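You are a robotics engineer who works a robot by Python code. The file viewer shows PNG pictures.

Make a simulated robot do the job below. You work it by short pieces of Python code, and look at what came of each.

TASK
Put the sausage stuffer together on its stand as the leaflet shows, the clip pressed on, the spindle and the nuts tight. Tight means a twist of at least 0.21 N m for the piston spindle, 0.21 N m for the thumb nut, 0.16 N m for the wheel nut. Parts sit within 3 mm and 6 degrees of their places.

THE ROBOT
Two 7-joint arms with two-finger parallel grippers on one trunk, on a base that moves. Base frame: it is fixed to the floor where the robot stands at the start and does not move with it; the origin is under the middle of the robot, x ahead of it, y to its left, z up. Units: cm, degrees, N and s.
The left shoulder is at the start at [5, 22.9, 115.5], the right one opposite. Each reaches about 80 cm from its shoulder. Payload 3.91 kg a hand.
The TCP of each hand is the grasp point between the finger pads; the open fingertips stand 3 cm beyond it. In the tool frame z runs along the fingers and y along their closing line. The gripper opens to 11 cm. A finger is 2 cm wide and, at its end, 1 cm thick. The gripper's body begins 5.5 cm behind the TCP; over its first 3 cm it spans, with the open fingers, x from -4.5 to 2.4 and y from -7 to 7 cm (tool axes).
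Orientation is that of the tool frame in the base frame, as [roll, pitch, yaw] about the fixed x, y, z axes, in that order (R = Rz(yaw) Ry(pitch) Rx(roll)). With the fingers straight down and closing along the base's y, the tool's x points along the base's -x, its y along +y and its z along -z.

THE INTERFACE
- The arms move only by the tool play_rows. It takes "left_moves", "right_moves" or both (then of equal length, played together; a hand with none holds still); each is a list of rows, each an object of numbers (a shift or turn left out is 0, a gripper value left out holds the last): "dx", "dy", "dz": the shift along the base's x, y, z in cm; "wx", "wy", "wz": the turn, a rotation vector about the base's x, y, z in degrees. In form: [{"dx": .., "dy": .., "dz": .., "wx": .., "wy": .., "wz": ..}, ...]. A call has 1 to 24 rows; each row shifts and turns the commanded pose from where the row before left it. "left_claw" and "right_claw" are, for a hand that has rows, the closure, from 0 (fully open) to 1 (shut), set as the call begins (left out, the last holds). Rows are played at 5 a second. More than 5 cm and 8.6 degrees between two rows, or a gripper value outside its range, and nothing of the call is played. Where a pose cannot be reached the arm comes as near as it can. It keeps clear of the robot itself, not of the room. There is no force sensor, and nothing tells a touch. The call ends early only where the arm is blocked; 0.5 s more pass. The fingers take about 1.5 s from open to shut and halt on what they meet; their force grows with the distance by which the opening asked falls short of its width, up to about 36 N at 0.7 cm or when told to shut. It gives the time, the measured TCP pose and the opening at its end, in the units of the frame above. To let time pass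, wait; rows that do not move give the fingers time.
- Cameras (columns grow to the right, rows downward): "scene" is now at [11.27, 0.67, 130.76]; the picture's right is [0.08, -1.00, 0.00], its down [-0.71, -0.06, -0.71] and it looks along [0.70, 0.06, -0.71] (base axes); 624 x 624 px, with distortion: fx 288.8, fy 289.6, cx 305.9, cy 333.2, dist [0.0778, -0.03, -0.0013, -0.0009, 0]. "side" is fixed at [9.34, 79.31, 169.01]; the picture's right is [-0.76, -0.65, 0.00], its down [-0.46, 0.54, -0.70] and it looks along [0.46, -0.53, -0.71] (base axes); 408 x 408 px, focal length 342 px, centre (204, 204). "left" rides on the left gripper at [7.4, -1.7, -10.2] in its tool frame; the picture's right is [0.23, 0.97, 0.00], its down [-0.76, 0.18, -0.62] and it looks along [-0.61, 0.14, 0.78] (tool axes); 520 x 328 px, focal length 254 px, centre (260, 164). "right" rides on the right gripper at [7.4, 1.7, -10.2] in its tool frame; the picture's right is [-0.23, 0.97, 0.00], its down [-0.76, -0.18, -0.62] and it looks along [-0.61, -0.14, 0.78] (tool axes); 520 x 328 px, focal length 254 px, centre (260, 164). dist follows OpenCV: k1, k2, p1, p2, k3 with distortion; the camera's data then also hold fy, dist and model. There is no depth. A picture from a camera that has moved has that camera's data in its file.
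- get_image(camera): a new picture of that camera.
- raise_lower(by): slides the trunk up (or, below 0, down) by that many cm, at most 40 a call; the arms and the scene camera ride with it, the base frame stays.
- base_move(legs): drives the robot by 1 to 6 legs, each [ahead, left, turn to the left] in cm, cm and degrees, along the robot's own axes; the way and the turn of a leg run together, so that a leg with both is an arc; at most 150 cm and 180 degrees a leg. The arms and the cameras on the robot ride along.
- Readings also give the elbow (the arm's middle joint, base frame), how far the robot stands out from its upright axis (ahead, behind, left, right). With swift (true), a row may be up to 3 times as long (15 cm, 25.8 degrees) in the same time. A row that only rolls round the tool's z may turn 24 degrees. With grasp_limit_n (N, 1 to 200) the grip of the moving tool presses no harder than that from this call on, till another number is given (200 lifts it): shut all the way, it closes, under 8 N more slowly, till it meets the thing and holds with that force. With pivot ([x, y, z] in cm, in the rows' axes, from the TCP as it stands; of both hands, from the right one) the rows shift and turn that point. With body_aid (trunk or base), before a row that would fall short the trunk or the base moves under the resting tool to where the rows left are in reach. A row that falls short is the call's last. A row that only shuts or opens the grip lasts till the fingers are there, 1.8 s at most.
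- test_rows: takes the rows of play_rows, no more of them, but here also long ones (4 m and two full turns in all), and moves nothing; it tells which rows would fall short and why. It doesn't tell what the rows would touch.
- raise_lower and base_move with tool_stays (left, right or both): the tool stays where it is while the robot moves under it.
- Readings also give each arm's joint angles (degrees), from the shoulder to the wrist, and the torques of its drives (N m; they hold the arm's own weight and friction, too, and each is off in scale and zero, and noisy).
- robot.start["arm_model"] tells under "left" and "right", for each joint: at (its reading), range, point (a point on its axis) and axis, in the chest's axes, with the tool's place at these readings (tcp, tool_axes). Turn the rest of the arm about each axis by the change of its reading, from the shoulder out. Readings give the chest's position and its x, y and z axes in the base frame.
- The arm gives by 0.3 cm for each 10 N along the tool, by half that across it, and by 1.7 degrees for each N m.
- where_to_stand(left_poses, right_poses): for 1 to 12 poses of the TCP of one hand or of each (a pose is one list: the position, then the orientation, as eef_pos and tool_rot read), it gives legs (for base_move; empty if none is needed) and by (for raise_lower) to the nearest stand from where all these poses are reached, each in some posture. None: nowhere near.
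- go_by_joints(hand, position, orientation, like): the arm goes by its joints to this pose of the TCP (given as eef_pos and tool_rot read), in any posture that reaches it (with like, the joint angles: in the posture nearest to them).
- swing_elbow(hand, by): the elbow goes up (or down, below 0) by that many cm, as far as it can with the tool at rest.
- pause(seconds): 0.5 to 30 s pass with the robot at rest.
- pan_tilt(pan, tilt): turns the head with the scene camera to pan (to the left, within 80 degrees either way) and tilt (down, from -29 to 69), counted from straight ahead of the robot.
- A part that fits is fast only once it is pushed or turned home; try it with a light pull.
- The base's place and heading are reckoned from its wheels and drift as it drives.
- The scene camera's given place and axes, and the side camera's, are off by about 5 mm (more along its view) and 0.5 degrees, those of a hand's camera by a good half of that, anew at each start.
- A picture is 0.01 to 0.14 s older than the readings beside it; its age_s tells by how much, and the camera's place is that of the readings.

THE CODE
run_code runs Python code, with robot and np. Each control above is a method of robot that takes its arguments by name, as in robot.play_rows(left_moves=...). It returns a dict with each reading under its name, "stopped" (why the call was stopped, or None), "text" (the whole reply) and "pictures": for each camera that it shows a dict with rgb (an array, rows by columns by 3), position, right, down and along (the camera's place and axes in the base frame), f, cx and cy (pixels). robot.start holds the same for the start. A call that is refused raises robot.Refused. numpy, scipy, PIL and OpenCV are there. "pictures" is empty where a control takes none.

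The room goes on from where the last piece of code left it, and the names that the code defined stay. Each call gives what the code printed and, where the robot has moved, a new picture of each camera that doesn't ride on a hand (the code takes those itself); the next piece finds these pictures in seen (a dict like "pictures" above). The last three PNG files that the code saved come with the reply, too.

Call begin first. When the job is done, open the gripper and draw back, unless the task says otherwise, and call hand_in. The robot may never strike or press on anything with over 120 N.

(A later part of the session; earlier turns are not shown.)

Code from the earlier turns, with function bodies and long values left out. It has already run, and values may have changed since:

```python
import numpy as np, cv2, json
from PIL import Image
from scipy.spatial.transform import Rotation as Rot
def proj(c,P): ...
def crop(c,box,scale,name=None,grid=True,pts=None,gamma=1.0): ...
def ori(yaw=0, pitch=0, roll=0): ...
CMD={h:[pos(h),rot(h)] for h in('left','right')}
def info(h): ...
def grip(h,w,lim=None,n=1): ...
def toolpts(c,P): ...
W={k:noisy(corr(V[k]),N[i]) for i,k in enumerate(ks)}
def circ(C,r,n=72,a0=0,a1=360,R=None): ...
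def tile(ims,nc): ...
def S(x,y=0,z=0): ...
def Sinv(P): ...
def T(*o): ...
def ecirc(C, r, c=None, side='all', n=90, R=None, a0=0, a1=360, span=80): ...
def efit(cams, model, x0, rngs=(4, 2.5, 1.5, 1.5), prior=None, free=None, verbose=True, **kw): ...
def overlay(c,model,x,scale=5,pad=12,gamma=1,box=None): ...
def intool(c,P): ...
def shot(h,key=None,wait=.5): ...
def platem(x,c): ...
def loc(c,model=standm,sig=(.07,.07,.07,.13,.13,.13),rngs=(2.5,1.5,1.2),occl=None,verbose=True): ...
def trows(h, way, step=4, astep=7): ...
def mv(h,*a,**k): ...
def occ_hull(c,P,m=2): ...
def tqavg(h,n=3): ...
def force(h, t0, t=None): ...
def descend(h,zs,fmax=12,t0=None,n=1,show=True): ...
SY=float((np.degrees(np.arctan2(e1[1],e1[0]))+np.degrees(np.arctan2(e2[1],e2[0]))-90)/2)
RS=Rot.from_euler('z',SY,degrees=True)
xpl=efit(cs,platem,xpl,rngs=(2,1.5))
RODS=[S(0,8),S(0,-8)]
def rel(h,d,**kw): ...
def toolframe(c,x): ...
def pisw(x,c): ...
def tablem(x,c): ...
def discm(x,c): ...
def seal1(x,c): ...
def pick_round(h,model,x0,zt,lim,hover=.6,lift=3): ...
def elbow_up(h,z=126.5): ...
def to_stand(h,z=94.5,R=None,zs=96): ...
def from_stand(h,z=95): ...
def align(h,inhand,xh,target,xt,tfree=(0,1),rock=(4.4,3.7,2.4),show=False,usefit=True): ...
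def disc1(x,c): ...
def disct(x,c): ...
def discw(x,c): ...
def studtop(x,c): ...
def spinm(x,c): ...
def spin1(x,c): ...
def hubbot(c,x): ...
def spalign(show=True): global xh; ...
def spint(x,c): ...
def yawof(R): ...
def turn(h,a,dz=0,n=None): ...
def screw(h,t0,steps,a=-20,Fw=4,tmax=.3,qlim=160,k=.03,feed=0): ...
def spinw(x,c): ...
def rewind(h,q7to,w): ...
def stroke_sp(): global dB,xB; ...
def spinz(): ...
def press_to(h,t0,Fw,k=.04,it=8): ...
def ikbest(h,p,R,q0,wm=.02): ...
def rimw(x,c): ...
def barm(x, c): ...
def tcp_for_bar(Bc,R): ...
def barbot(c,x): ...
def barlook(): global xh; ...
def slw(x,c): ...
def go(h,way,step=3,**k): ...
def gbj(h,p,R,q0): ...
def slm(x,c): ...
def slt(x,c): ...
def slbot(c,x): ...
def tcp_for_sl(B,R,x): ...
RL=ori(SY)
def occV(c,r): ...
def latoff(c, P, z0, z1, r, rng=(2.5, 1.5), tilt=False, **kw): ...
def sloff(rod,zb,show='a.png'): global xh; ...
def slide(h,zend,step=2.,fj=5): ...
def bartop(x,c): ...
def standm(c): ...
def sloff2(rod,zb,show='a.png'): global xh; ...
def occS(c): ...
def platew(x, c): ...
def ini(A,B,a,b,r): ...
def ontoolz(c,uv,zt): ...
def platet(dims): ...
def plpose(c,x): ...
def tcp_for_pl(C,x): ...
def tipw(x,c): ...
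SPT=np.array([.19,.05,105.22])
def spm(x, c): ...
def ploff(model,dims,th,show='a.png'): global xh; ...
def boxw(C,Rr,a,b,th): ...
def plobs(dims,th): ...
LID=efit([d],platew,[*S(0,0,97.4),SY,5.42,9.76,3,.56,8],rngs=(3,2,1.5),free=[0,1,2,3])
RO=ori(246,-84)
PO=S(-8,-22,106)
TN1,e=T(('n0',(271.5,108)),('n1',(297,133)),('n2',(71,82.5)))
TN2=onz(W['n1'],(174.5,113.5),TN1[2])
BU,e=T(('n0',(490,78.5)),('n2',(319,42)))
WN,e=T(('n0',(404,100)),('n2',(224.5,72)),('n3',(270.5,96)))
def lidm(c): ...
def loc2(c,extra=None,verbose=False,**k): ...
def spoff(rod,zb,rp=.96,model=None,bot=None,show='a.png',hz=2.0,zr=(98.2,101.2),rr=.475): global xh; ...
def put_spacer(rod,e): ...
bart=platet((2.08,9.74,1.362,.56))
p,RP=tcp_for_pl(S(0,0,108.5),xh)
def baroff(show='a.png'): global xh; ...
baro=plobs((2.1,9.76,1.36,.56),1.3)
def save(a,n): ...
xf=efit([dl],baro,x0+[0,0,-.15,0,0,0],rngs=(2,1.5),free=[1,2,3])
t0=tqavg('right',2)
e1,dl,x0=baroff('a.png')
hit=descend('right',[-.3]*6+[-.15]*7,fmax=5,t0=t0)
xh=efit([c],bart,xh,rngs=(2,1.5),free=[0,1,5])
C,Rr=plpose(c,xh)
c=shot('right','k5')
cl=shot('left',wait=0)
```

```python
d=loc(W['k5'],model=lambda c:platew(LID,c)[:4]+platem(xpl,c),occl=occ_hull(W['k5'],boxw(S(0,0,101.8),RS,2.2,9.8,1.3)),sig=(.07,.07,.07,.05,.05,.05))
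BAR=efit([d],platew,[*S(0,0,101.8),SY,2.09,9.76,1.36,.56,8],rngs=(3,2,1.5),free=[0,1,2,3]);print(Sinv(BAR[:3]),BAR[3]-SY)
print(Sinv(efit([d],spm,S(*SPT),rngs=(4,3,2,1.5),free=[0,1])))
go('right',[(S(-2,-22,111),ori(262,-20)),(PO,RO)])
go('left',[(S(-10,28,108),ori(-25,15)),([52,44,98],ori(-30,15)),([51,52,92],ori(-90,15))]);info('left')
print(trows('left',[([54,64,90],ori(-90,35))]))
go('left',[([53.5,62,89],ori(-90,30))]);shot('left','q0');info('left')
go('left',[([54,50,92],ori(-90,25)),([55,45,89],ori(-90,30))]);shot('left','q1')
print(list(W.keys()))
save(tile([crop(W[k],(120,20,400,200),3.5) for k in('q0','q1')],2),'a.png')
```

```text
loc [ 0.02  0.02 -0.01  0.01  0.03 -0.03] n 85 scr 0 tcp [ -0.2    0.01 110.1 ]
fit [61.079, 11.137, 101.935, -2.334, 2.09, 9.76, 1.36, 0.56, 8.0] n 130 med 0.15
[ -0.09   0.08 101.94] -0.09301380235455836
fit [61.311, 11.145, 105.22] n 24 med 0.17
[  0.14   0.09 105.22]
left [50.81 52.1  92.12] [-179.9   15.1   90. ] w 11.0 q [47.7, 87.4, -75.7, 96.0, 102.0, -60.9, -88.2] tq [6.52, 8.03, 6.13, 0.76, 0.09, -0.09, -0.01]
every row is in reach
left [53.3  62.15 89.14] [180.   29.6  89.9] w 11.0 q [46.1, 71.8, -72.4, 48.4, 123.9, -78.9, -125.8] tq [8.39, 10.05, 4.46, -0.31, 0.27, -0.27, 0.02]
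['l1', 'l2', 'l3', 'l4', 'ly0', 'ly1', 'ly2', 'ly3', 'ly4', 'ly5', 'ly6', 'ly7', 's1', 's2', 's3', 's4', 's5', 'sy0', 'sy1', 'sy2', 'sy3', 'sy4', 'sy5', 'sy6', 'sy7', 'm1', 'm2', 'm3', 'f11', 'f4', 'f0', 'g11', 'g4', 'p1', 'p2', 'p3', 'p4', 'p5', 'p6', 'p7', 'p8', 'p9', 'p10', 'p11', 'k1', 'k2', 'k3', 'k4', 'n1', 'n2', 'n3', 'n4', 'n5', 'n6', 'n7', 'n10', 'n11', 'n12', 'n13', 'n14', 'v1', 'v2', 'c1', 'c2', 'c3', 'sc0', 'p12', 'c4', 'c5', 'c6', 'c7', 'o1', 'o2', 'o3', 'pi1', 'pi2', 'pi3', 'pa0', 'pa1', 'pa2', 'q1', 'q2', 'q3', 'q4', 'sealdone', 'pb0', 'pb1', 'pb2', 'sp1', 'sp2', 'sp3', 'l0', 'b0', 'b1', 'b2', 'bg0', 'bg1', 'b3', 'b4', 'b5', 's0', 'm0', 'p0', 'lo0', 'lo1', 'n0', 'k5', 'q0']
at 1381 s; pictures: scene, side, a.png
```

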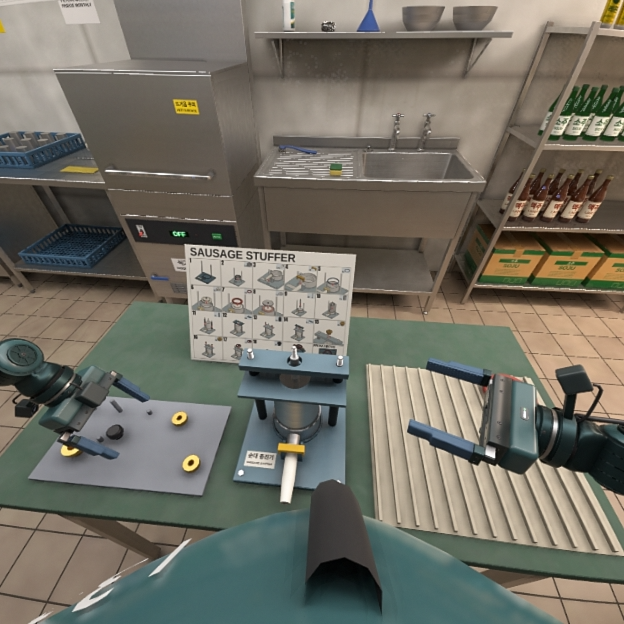

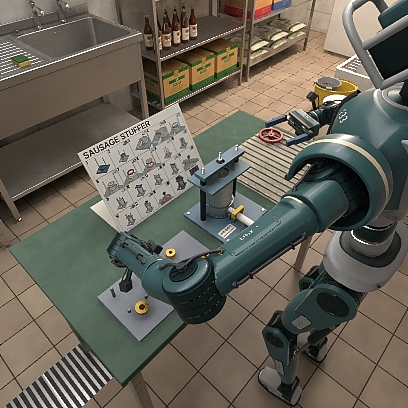

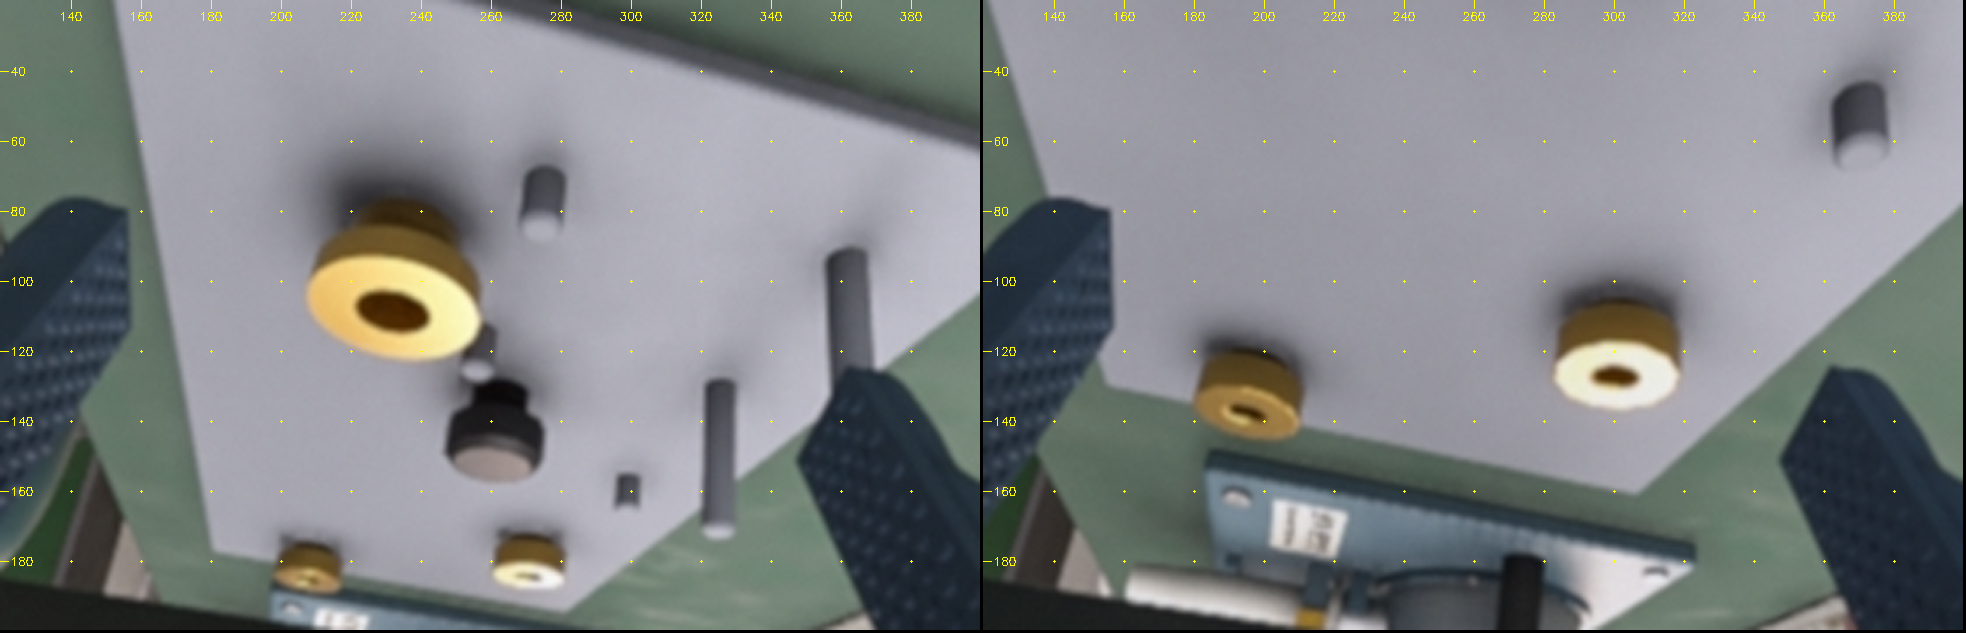

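```python
def stepw(x,c):
    # top centre, outer radius, hole radius, head height, shank radius
    C=x[:3];out=[ecirc(C,x[3],n=50),ecirc(C,x[4],n=24),ecirc(C-[0,0,x[5]],x[3],c,'near',n=40,span=65)]
    if len(x)>6: out+=[ecirc([x[0],x[1],80.7],x[6],c,'near',n=24,span=50)]
    return out
xbu=efit([W['n0'],W['n2'],W['q0']],stepw,[*BU,2.0,.87,1.0],rngs=(4,2.5,1.5))
xbu2=efit([W['q0']],stepw,[*xbu,1.25],rngs=(3,2,1.5),free=[0,1,3,4,5,6])
xt1=efit([W['n0'],W['n1'],W['n2'],W['q1']],stepw,[*TN1,1.5,.5,1.2],rngs=(4,2.5,1.5))
xt2=efit([W['n1'],W['q1']],stepw,[*TN2,1.5,.5,1.2],rngs=(4,2.5,1.5))
def knobw(x,c):
    C=x[:3];return [ecirc(C,x[3],n=40),ecirc(C-[0,0,x[5]],x[4],c,'near',n=40,span=75)]
xwn=efit([W['n2'],W['n3'],W['q0']],knobw,[*WN,1.25,1.45,1.3],rngs=(3,2,1.5))
save(tile([overlay(W['q0'],stepw,xbu2,7),overlay(W['n2'],stepw,xbu,6),overlay(W['q1'],stepw,xt1,7),overlay(W['n1'],stepw,xt2,7),overlay(W['q0'],knobw,xwn,7,pad=16),overlay(W['n2'],knobw,xwn,7)],3),'b.png')
```

```text
fit [51.696, 55.686, 82.973, 1.918, 0.8, 0.771] n 278 med 0.26
fit [51.728, 55.677, 82.973, 1.925, 0.793, 0.777, 1.08] n 106 med 0.13
fit [59.211, 37.191, 82.47, 1.542, 0.512, 1.046] n 351 med 0.41
fit [49.942, 31.18, 82.521, 1.551, 0.523, 1.052] n 173 med 0.3
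fit [55.319, 49.222, 83.273, 1.234, 1.534, 1.216] n 163 med 0.34
at 1381 s; pictures: b.png
```

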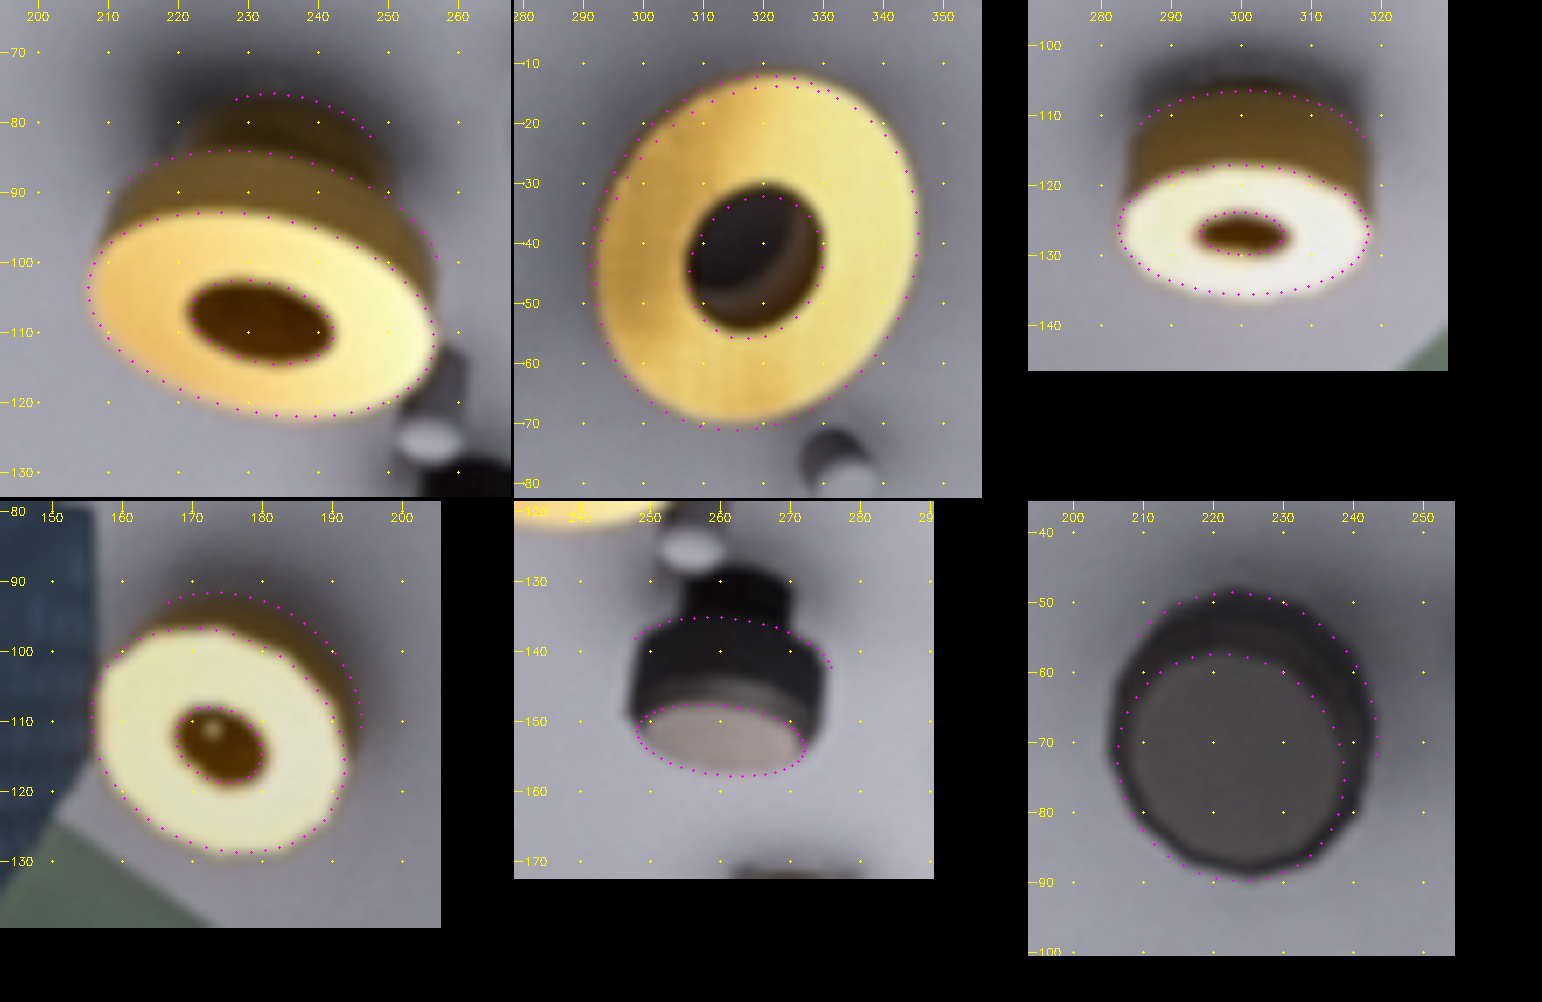

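```python
print(T(('q0',(274.3,84)),('n2',(333.5,79.5))),T(('q0',(256,125.5)),('n2',(265,61.5))))
def bum(x,c): return stepw(np.r_[x[:3],1.915,.8,.78],c)
def but(x,c):
    C,Rr=toolframe(c,x);return [ecirc(C,1.915,n=60,R=Rr),ecirc(C,.8,n=30,R=Rr)]
def bubot(c,x):
    C,Rr=toolframe(c,x);return C+Rr.apply([0,0,-2.27]),Rr.as_rotvec(degrees=True)
go('left',[([54,48,95],ori(-60,15)),([xbu[0],xbu[1],90],ori(0))]);grip('left',5.2)
c=shot('left');x=efit([c],bum,xbu[:3],rngs=(5,3,2,1.5));print(intool(c,x));info('left')
save(overlay(c,bum,x,4,pad=50),'a.png')
```

```text
(array([54.29, 58.19, 81.82]), [1.5, 1.4]) (array([54.1 , 52.27, 81.98]), [0.8, 0.9])
fit [51.723, 55.662, 82.986] n 88 med 0.14
[-0.35 -0.24  7.2 ]
left [51.29 55.79 90.18] [ 179.9   -0.1 -179.7] w 5.15 q [47.8, 85.0, -76.8, 95.7, 82.9, -61.8, 12.7] tq [6.73, 8.18, 5.87, 0.41, -0.06, -0.05, -0.03]
at 1387 s; pictures: scene, side, a.png
```

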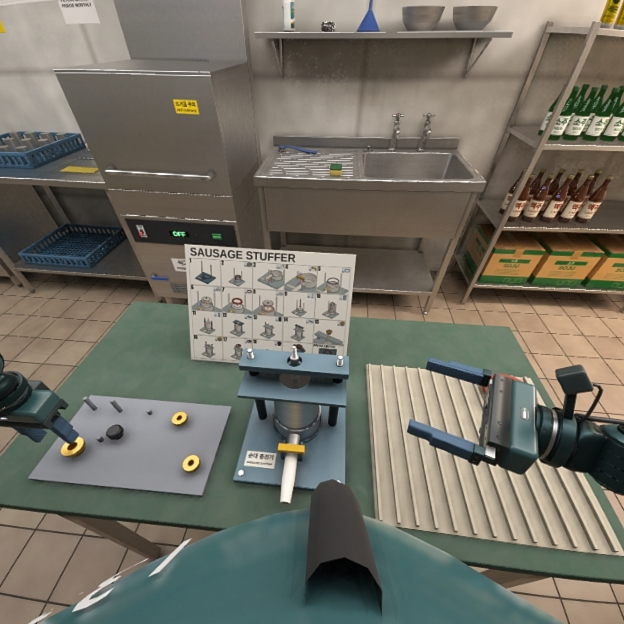

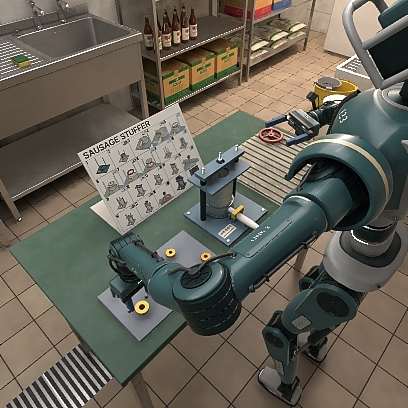

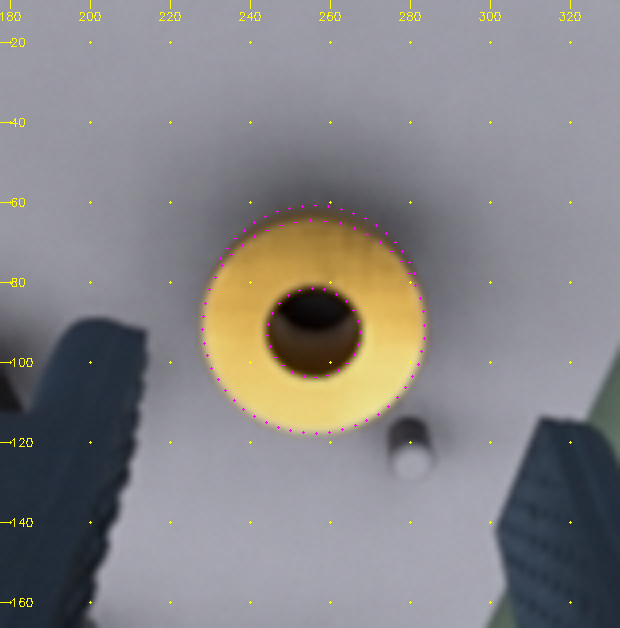

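```python
c=pick_round('left',bum,x,2.3,200,lift=5)
xh=efit([c],but,[0,0,2.3,0,0],rngs=(3,2,1.5),prior=[.2,.2,.2,1,1]);info('left')
a=overlay(c,but,xh,5,pad=30)
def tcp_for(bot,B,R,x):
    return np.array(B)-bot({'tcp':np.zeros(3),'R':R},x)[0]
p=CMD['left'][0]
go('left',[([p[0],p[1]-4,112],ori(0)),(S(-3,10,112),RL),(tcp_for(bubot,S(.15,.05,106.2),RL,xh),RL)]);info('left')
cl=shot('left');cr=shot('right',wait=0);B=bubot(cl,xh)[0];print(Sinv(B))
save(tile([a,crop(cl,(190,40,330,180),5,pts=proj(cl,np.vstack([circ(S(*SPT),.32,12),circ(S(.15,.05,102.8),.78,20),circ(BAR[:3],1.36,30)]))),crop(cr,(210,0,320,110),6)],3),'a.png')
```

```text
[-0.33 -0.24  7.17]
[-0.06  0.12  3.61]
[0.18 0.01 2.3 ] [0.02 0.19 0.31]
w 3.68
fit [0.008, 0.0, 2.247, 0.164, 0.614] n 68 med 0.3
left [51.41 55.66 90.08] [ 179.9   -0.1 -179.7] w 3.68 q [50.5, 84.6, -79.6, 95.7, 82.9, -61.7, 13.2] tq [6.84, 7.12, 6.11, 0.54, -0.05, -0.04, -0.02]
left [ 61.3   11.07 110.9 ] [-179.9    0.1  178. ] w 3.68 q [85.2, 22.5, -77.5, 95.8, 86.6, -100.9, 70.8] tq [14.45, 0.43, 7.03, 0.69, -0.08, 0.06, -0.02]
[  0.08   0.06 106.44]
at 1402 s; pictures: scene, side, a.png
```

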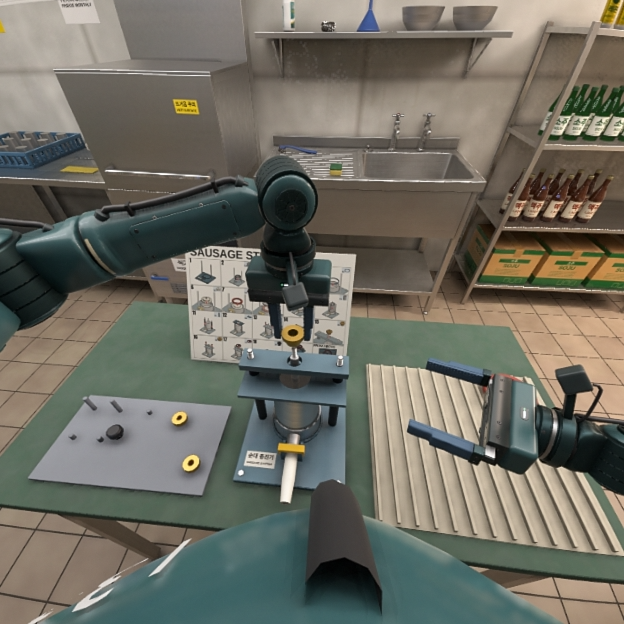

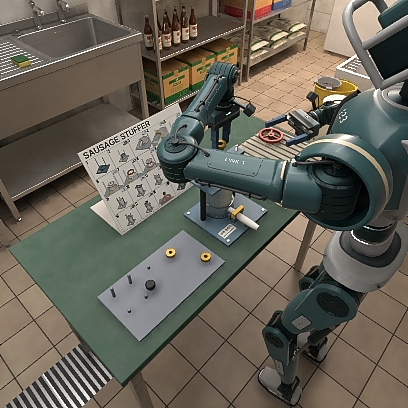

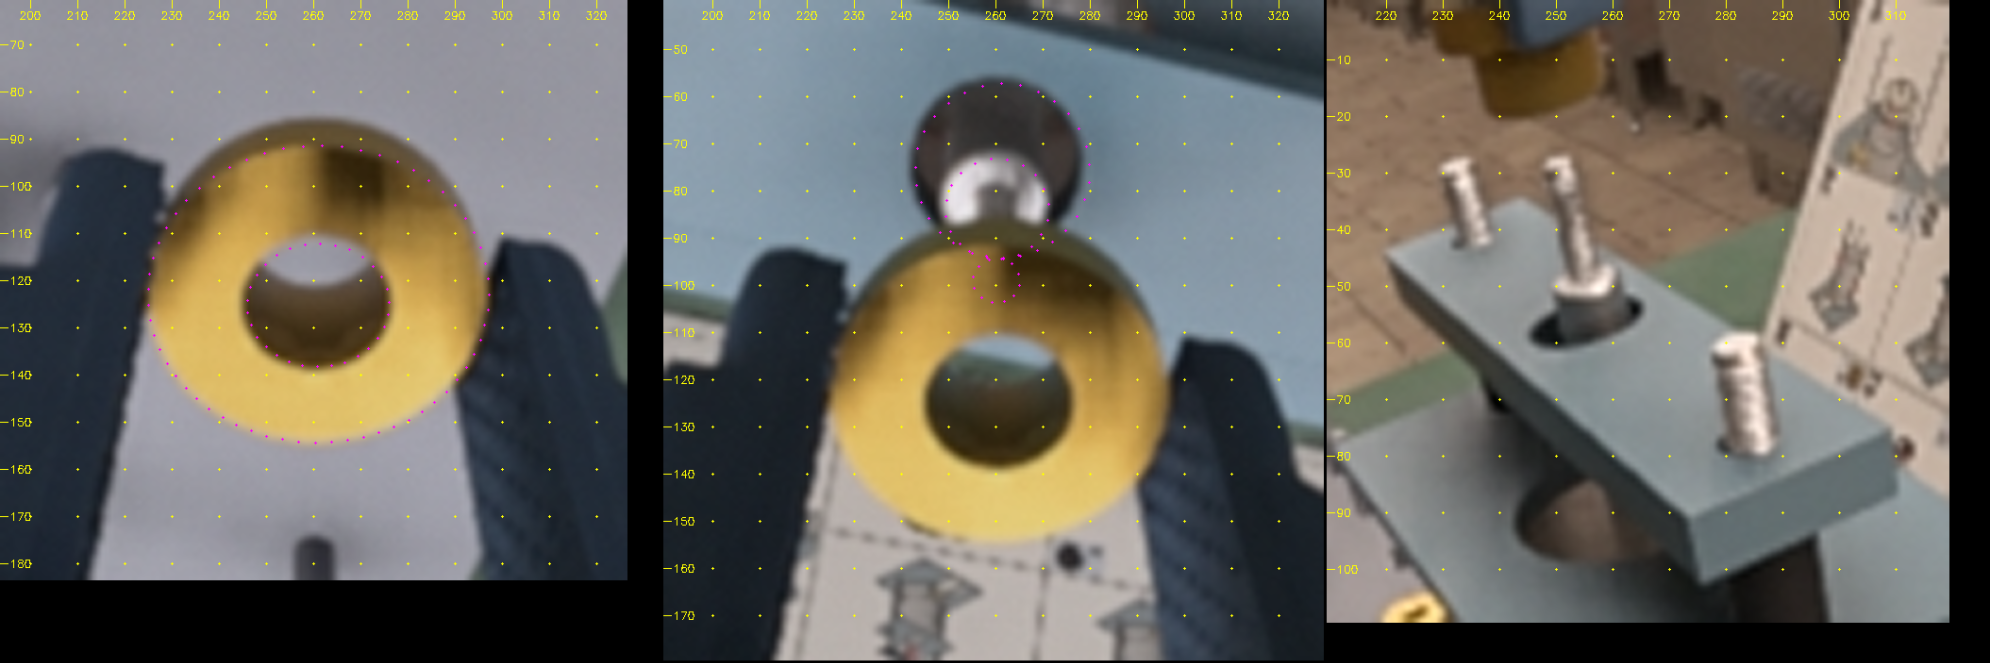

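```python
def but(x,c):
    C,Rr=toolframe(c,x);return [(*ecirc(C,1.9,c,'far',n=80,span=75,R=Rr),{'pol':-1}),(*ecirc(C,.85,n=30,R=Rr),{'pol':1})]
xh=efit([cl],but,[0,0,2.27,0,0],rngs=(3,2,1.5),free=[0,1])
t0=tqavg('left',1);hit=descend('left',[-.7,-.5,-.5,-.7,-.7],fmax=4,t0=t0)
def buoff(show='a.png'):
    cl=shot('left');C=toolpts(cl,xh[:3]);cr=shot('right',wait=0);B=bubot(cl,xh)[0]
    xs=efit([cl],spm,S(*SPT),rngs=(4,3,2,1.5),free=[0,1],verbose=False)
    P=S(*SPT);a2,r2,n2,m2=latoff(cr,P,101.9,102.6,.78,rng=(2.5,1.5));b2,rb,_,m3=latoff(cr,P,B[2]+.1,B[2]+1.1,1.25,rng=(3,2,1.5))
    hx=efit([cr],lambda x,c:[ecirc(BAR[:3]+n2*x[0]+[0,0,x[1]],1.36,c,'near',n=50,span=100)],[0.,0.],rngs=(2,1.5),verbose=False)
    print('left: bushing-tip',RS.inv().apply(C-xs),'B',Sinv(B),'| right n2',np.round(RS.inv().apply(n2),2),'shaft',round(a2,2),round(r2,2),'shank',round(b2,2),round(rb,2),'hole',np.round(hx[0]+(BAR[:3]-P)@n2,2),np.round(hx[1],2))
    if show: save(tile([crop(cl,(210,70,310,170),7,pts=proj(cl,np.vstack([circ(xs,.32,12),circ(C,.85,30)]))),overlay(cr,lambda x,c:m2+m3,None,10,box=(220,5,290,75))],2),show)
    return RS.inv().apply(C-xs),a2,b2,n2
o=buoff()
```

```text
fit [0.012, -0.02, 2.27, 0.0, 0.0] n 35 med 0.2
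cmd [  0.18   0.06 110.02] meas [  0.21   0.13 110.2 ] F [-0.   0.1  0.4]
cmd [  0.18   0.06 109.52] meas [  0.07   0.05 109.6 ] F [ 0.4 -0.  -0.6]
cmd [  0.18   0.06 109.02] meas [ -0.08   0.11 109.26] F [-0.3  0.2  1. ]
cmd [  0.18   0.06 108.32] meas [  0.02   0.06 108.61] F [-0.   0.5 -0. ]
cmd [  0.18   0.06 107.62] meas [  0.     0.07 107.79] F [-0.1  0.3 -0.2]
left: bushing-tip [-0.14  0.02  0.29] B [  0.09   0.05 103.24] | right n2 [-0.95  0.31  0.  ] shaft 0.18 0.8 shank 0.25 1.24 hole 0.36 -0.01
at 1406 s; pictures: scene, side, a.png
```

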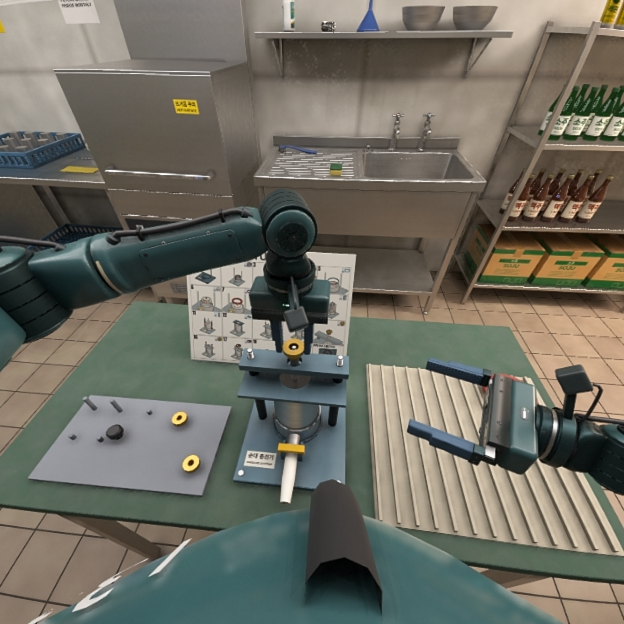

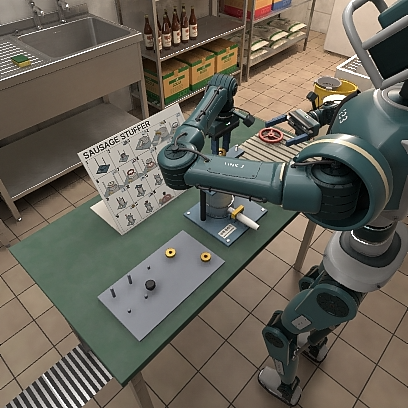

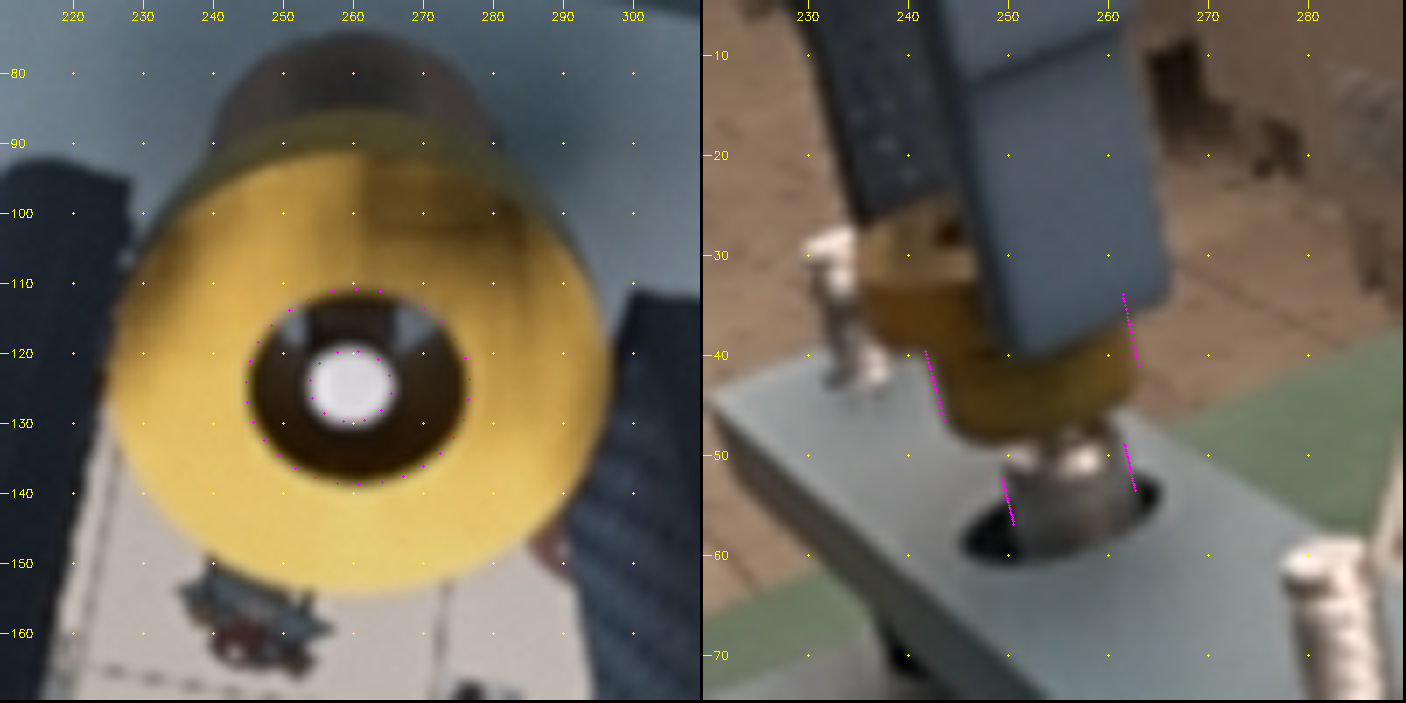

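```python
rel('left',RS.apply([.07,-.01,-.15]));t0=tqavg('left',2)
hit=descend('left',[-.15]*6,fmax=4,t0=t0);print(hit)
o=buoff('b.png')
```

```text
cmd [  0.25   0.05 107.32] meas [  0.03   0.02 107.55] F [-0.4  0.6  0.7]
cmd [  0.25   0.05 107.17] meas [ -0.04   0.12 107.19] F [ 0.2 -0.  -0.6]
cmd [  0.25   0.05 107.02] meas [ -0.08   0.09 107.05] F [-0.2  0.2  0.8]
cmd [  0.25   0.05 106.87] meas [  0.06   0.06 107.03] F [-0.1 -0.3  0.4]
cmd [  0.25   0.05 106.72] meas [ -0.01   0.09 106.86] F [-0.2 -0.   0.8]
cmd [  0.25   0.05 106.57] meas [  0.14   0.02 106.61] F [-0.4  0.5  0.6]
False
Traceback (most recent call last):
  File "code183", line 8, in buoff
    P=S(*SPT);a2,r2,n2,m2=latoff(cr,P,101.9,102.6,.78,rng=(2.5,1.5));b2,rb,_,m3=latoff(cr,P,B[2]+.1,B[2]+1.1,1.25,rng=(3,2,1.5))
                          ~~~~~~^^^^^^^^^^^^^^^^^^^^^^^^^^^^^^^^^^^^
  File "code146", line 5, in latoff
    x=efit([c],m,[0,r,0],rngs=rng,free=[0,1,2] if tilt else [0,1],verbose=False);return x[0],x[1],n,m(x,c)
  File "code25", line 75, in efit
    s=least_squares(f,x[free],loss='cauchy',f_scale=.5);x[free]=s.x
  File "code25", line 74, in f
    return np.concatenate(r)
           ~~~~~~~~~~~~~~^^^
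ValueError: need at least one array to concatenate
at 1411 s; pictures: scene, side
```

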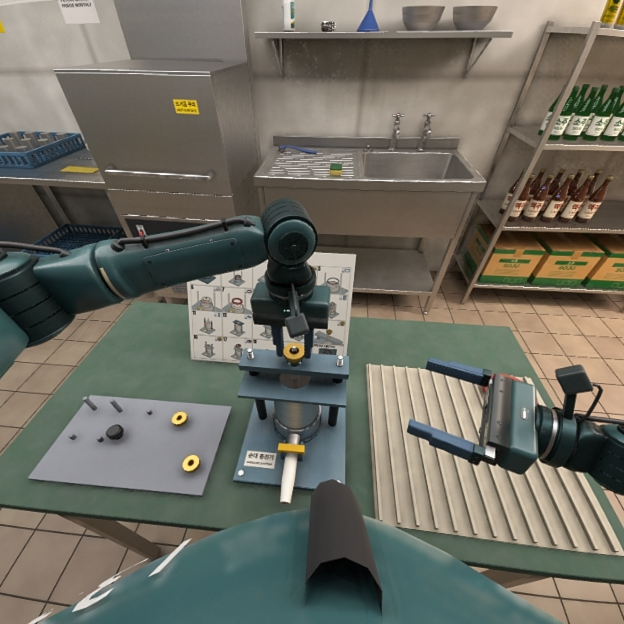

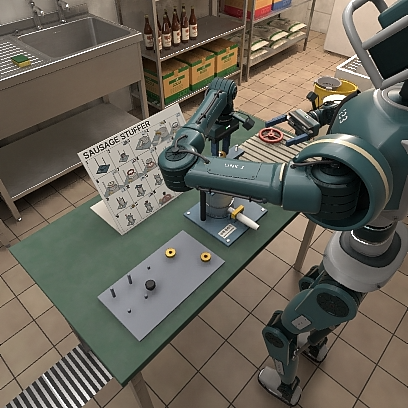

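```python
rel('left',RS.apply([-.1,0,0]));print(force('left',t0))
hit=descend('left',[-.12]*4+[-.25]*3+[-.15]*6,fmax=4.5,t0=t0);print(hit)
cl=shot('left');cr=shot('right',wait=0);x_=efit([cl],but,xh,rngs=(3,2,1.5),free=[0,1,2]);print(Sinv(toolpts(cl,x_[:3])))
save(tile([crop(cl,(210,70,310,170),7),crop(cr,(220,5,290,75),10)],2),'b.png')
```

```text
[1.62 0.48 1.15]
cmd [  0.15   0.05 106.45] meas [ -0.07   0.02 106.66] F [1.1 0.4 0.8]
cmd [  0.15   0.05 106.33] meas [ -0.11  -0.   106.49] F [2.1 0.2 0.6]
cmd [  0.15   0.05 106.21] meas [ -0.07  -0.05 106.41] F [1.8 0.2 1.3]
cmd [  0.15   0.05 106.09] meas [ -0.08  -0.1  106.23] F [ 1.4 -0.7  1.1]
cmd [  0.15   0.05 105.84] meas [ -0.03   0.03 105.99] F [1.  0.2 1.8]
cmd [  0.15   0.05 105.59] meas [ -0.1   -0.06 105.92] F [1.1 0.  1.7]
cmd [  0.15   0.05 105.34] meas [ -0.04   0.06 105.41] F [ 1.7 -0.2  1.3]
cmd [  0.15   0.05 105.19] meas [  0.1    0.1  105.35] F [0.3 0.4 2.1]
cmd [  0.15   0.05 105.04] meas [  0.    -0.03 105.16] F [0.3 0.2 1.2]
cmd [  0.15   0.05 104.89] meas [ -0.05  -0.04 105.13] F [1.1 0.4 3.7]
cmd [  0.15   0.05 104.74] meas [ -0.13   0.08 105.08] F [1.7 1.4 8.5]
True
fit [-0.006, -0.017, 2.241, 0.0, 0.0] n 51 med 0.14
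[ -0.06   0.06 102.86]
at 1417 s; pictures: scene, side, b.png
```

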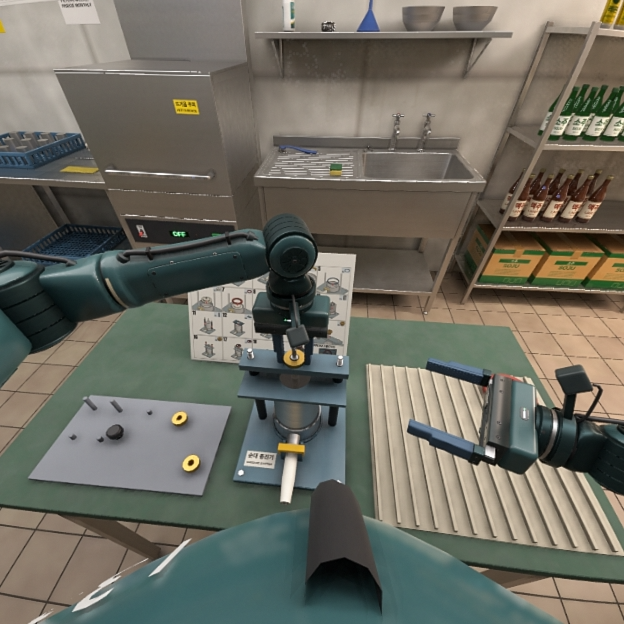

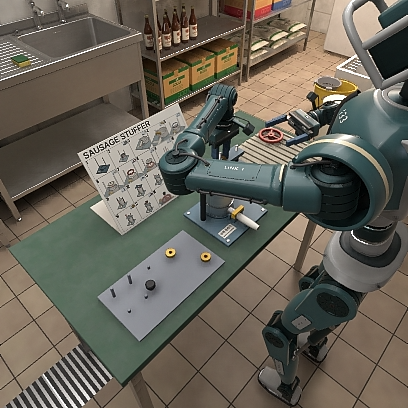

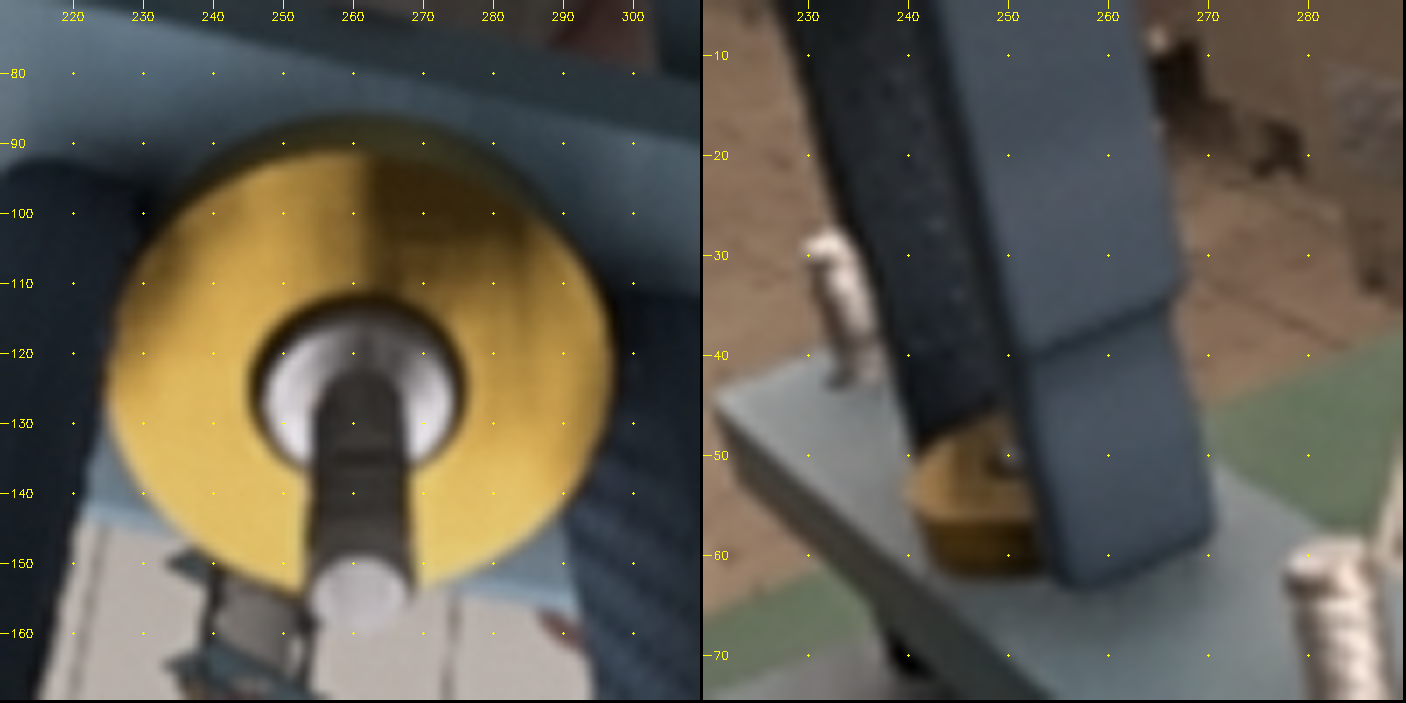

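```python
rel('left',[0,0,.3]);print(grip('left',5.2,n=3))
p=CMD['left'][0];go('left',[([p[0],p[1],112],RL)],step=2)
cl=shot('left');cr=shot('right',wait=0)
save(tile([crop(cl,(160,10,360,150),4.5),crop(cr,(215,15,315,105),7,pts=proj(cr,np.vstack([circ([*BAR[:2],101.9],1.9,30),circ([*BAR[:2],102.7],1.9,30)])))],2),'a.png')
```

```text
5.19
at 1420 s; pictures: scene, side, a.png
```

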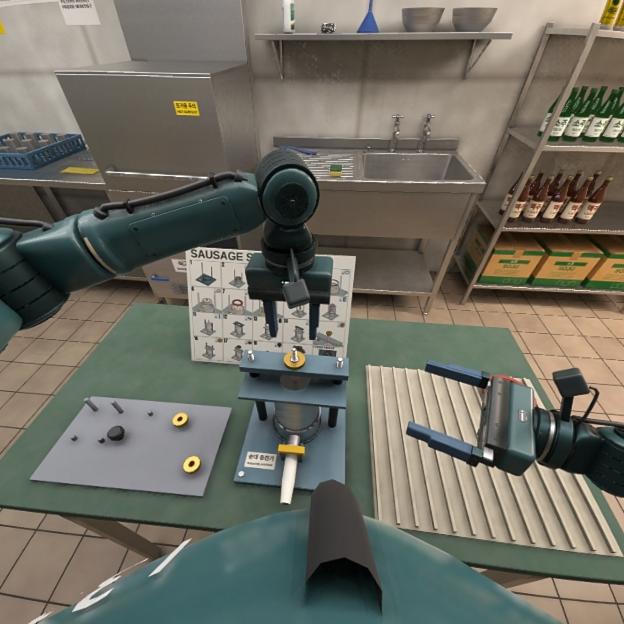

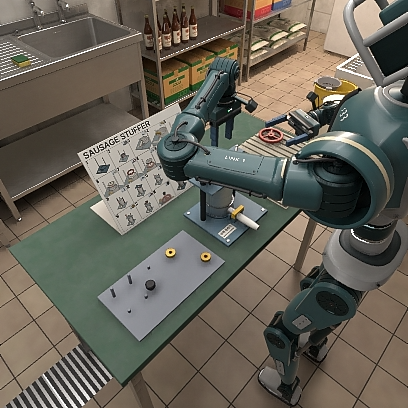

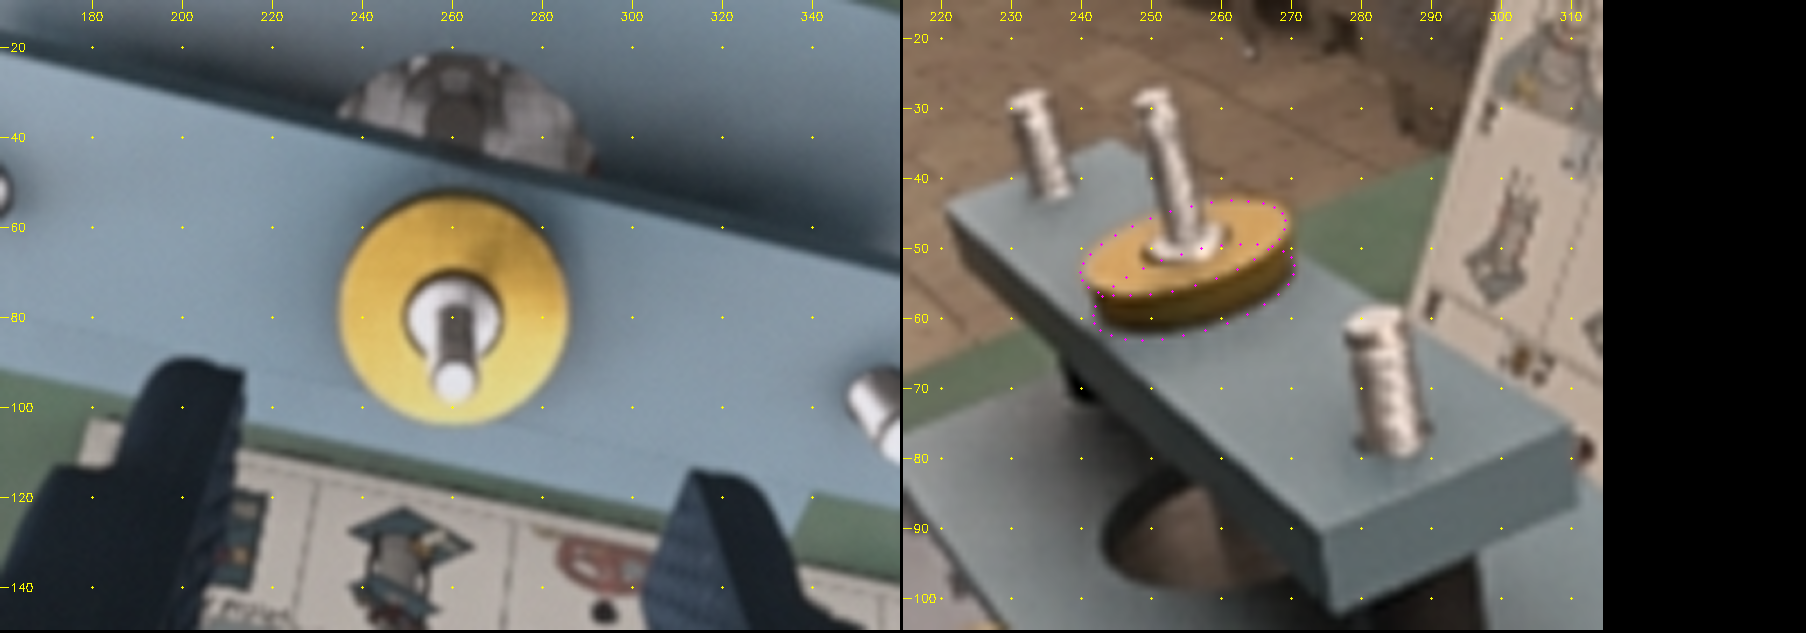

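```python
def tnm(x,c): return stepw(np.r_[x[:3],1.54,.515,1.08],c)
def tnt(x,c):
    C,Rr=toolframe(c,x);return [(*ecirc(C,1.54,c,'far',n=80,span=75,R=Rr),{'pol':-1}),(*ecirc(C,1.54,c,'near',n=60,span=55,R=Rr),{'pol':-1}),(*ecirc(C,.52,n=30,R=Rr),{'pol':1})]
TNH=1.8
def tnbot(c,x):
    C,Rr=toolframe(c,x);return C+Rr.apply([0,0,-TNH]),Rr.as_rotvec(degrees=True)
def fetch_nut(x0,rod):
    global xh
    go('left',[(S(-4,16,112),RL),([x0[0]-1,x0[1],104],ori(0)),([x0[0],x0[1],89],ori(0))],step=4);grip('left',4.6)
    c=pick_round('left',tnm,x0,1.85,200,lift=4)
    xh=efit([c],tnt,[0,0,1.85,0,0],rngs=(3,2,1.5),free=[0,1,2]);info('left');a=overlay(c,tnt,xh,6,pad=25)
    p=CMD['left'][0];y=Sinv(rod)[1]
    go('left',[([p[0],p[1],112],ori(0)),(S(-3,12,112),RL),(S(-3,y,112),RL),(tcp_for(tnbot,rod+[0,0,104.6],RL,xh),RL)]);info('left')
    cl=shot('left');cr=shot('right',wait=0);print(Sinv(tnbot(cl,xh)[0]));u=proj(cr,rod+[0,0,104])
    save(tile([a,crop(cl,(210,60,310,170),6,pts=proj(cl,np.vstack([circ(rod+[0,0,103.75],.4,12),circ(rod+[0,0,101.9],.48,20)]))),crop(cr,(u[0]-40,u[1]-45,u[0]+40,u[1]+35),8)],3),'a.png')
fetch_nut(xt1,RODS[1])
```

```text
[-0.39 -0.16  6.61]
[0.14 0.11 3.65]
[0.01 0.05 1.9 ] [-0.56  0.34  1.31]
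w 3.09
fit [-0.056, -0.003, 1.989, 0.0, 0.0] n 75 med 0.34
left [59.32 37.19 88.44] [-179.8   -0.2 -179.7] w 3.09 q [58.1, 58.9, -83.7, 97.0, 70.8, -71.1, 41.1] tq [10.6, 3.62, 6.11, 1.72, -0.01, -0.04, -0.06]
left [ 60.71   3.28 108.46] [-180.     0.   177.9] w 3.09 q [85.5, 9.6, -81.4, 87.1, 85.2, -97.5, 75.3] tq [15.36, 0.38, 6.67, 0.74, -0.1, 0.01, -0.03]
[ -0.03  -7.77 104.73]
at 1440 s; pictures: scene, side, a.png
```

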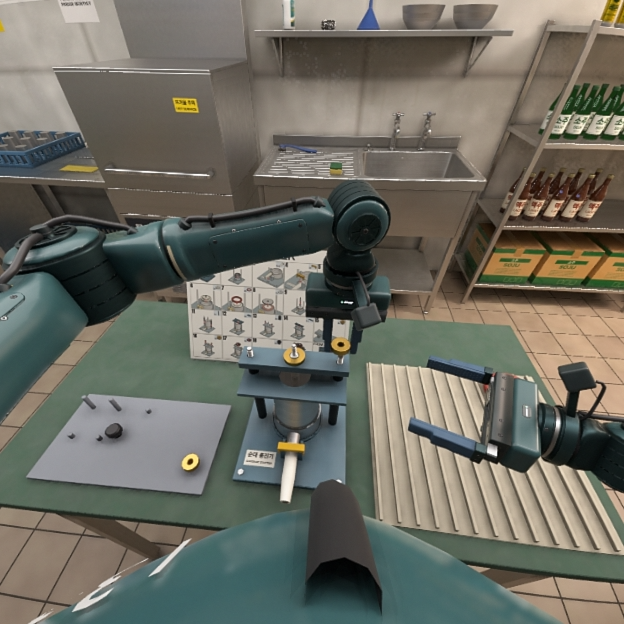

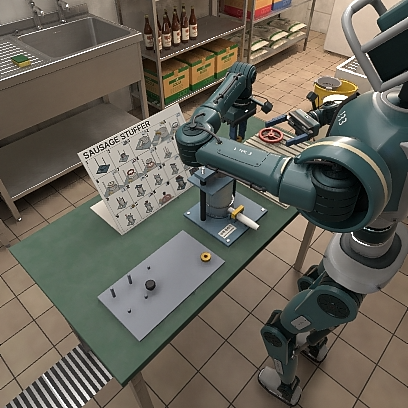

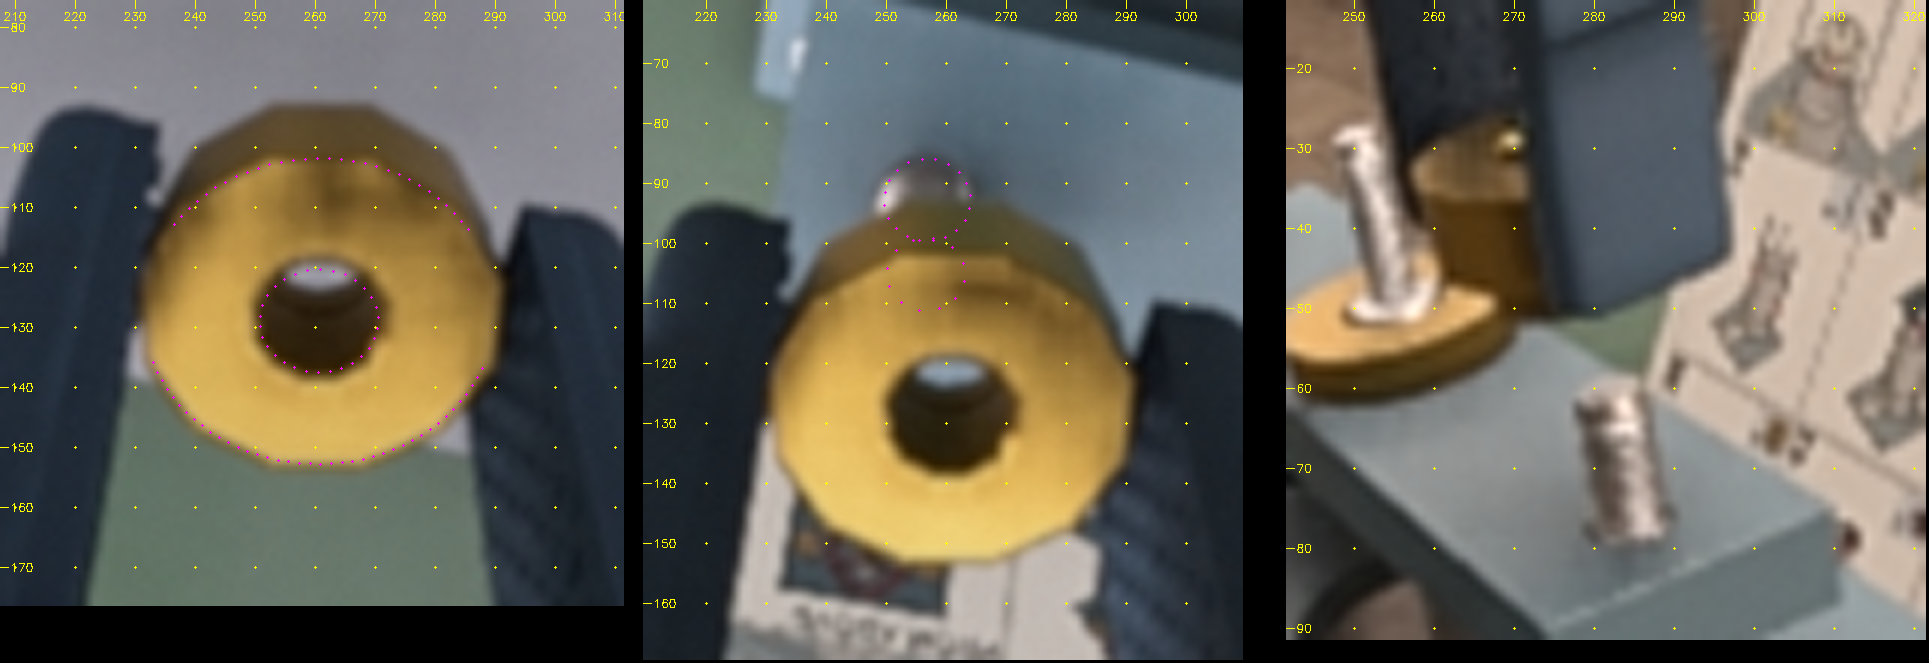

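```python
rel('left',[0,0,1.2]);turn('left',82)
cl=shot('left');cr=shot('right',wait=0);C=toolpts(cl,xh[:3]);print(Sinv(C));info('left');u=proj(cr,RODS[1]+[0,0,105])
save(tile([crop(cl,(210,60,310,170),6,pts=proj(cl,np.vstack([circ(RODS[1]+[0,0,103.75],.4,12),circ(RODS[1]+[0,0,101.9],.48,20)]))),crop(cr,(u[0]-40,u[1]-45,u[0]+40,u[1]+35),10,pts=proj(cr,np.vstack([circ(C,1.55,30),circ(C-[0,0,1.1],1.55,30),circ(C-[0,0,1.8],.9,20)])))],2),'b.png')
```

```text
[ -0.17  -7.86 107.79]
left [ 60.64   3.13 109.81] [ 179.9   -0.1 -100.1] w 3.09 q [84.7, 9.0, -78.6, 87.1, 84.2, -100.2, 157.3] tq [15.21, -0.36, 6.73, 0.59, -0.03, -0.04, -0.06]
at 1442 s; pictures: scene, side, b.png
```

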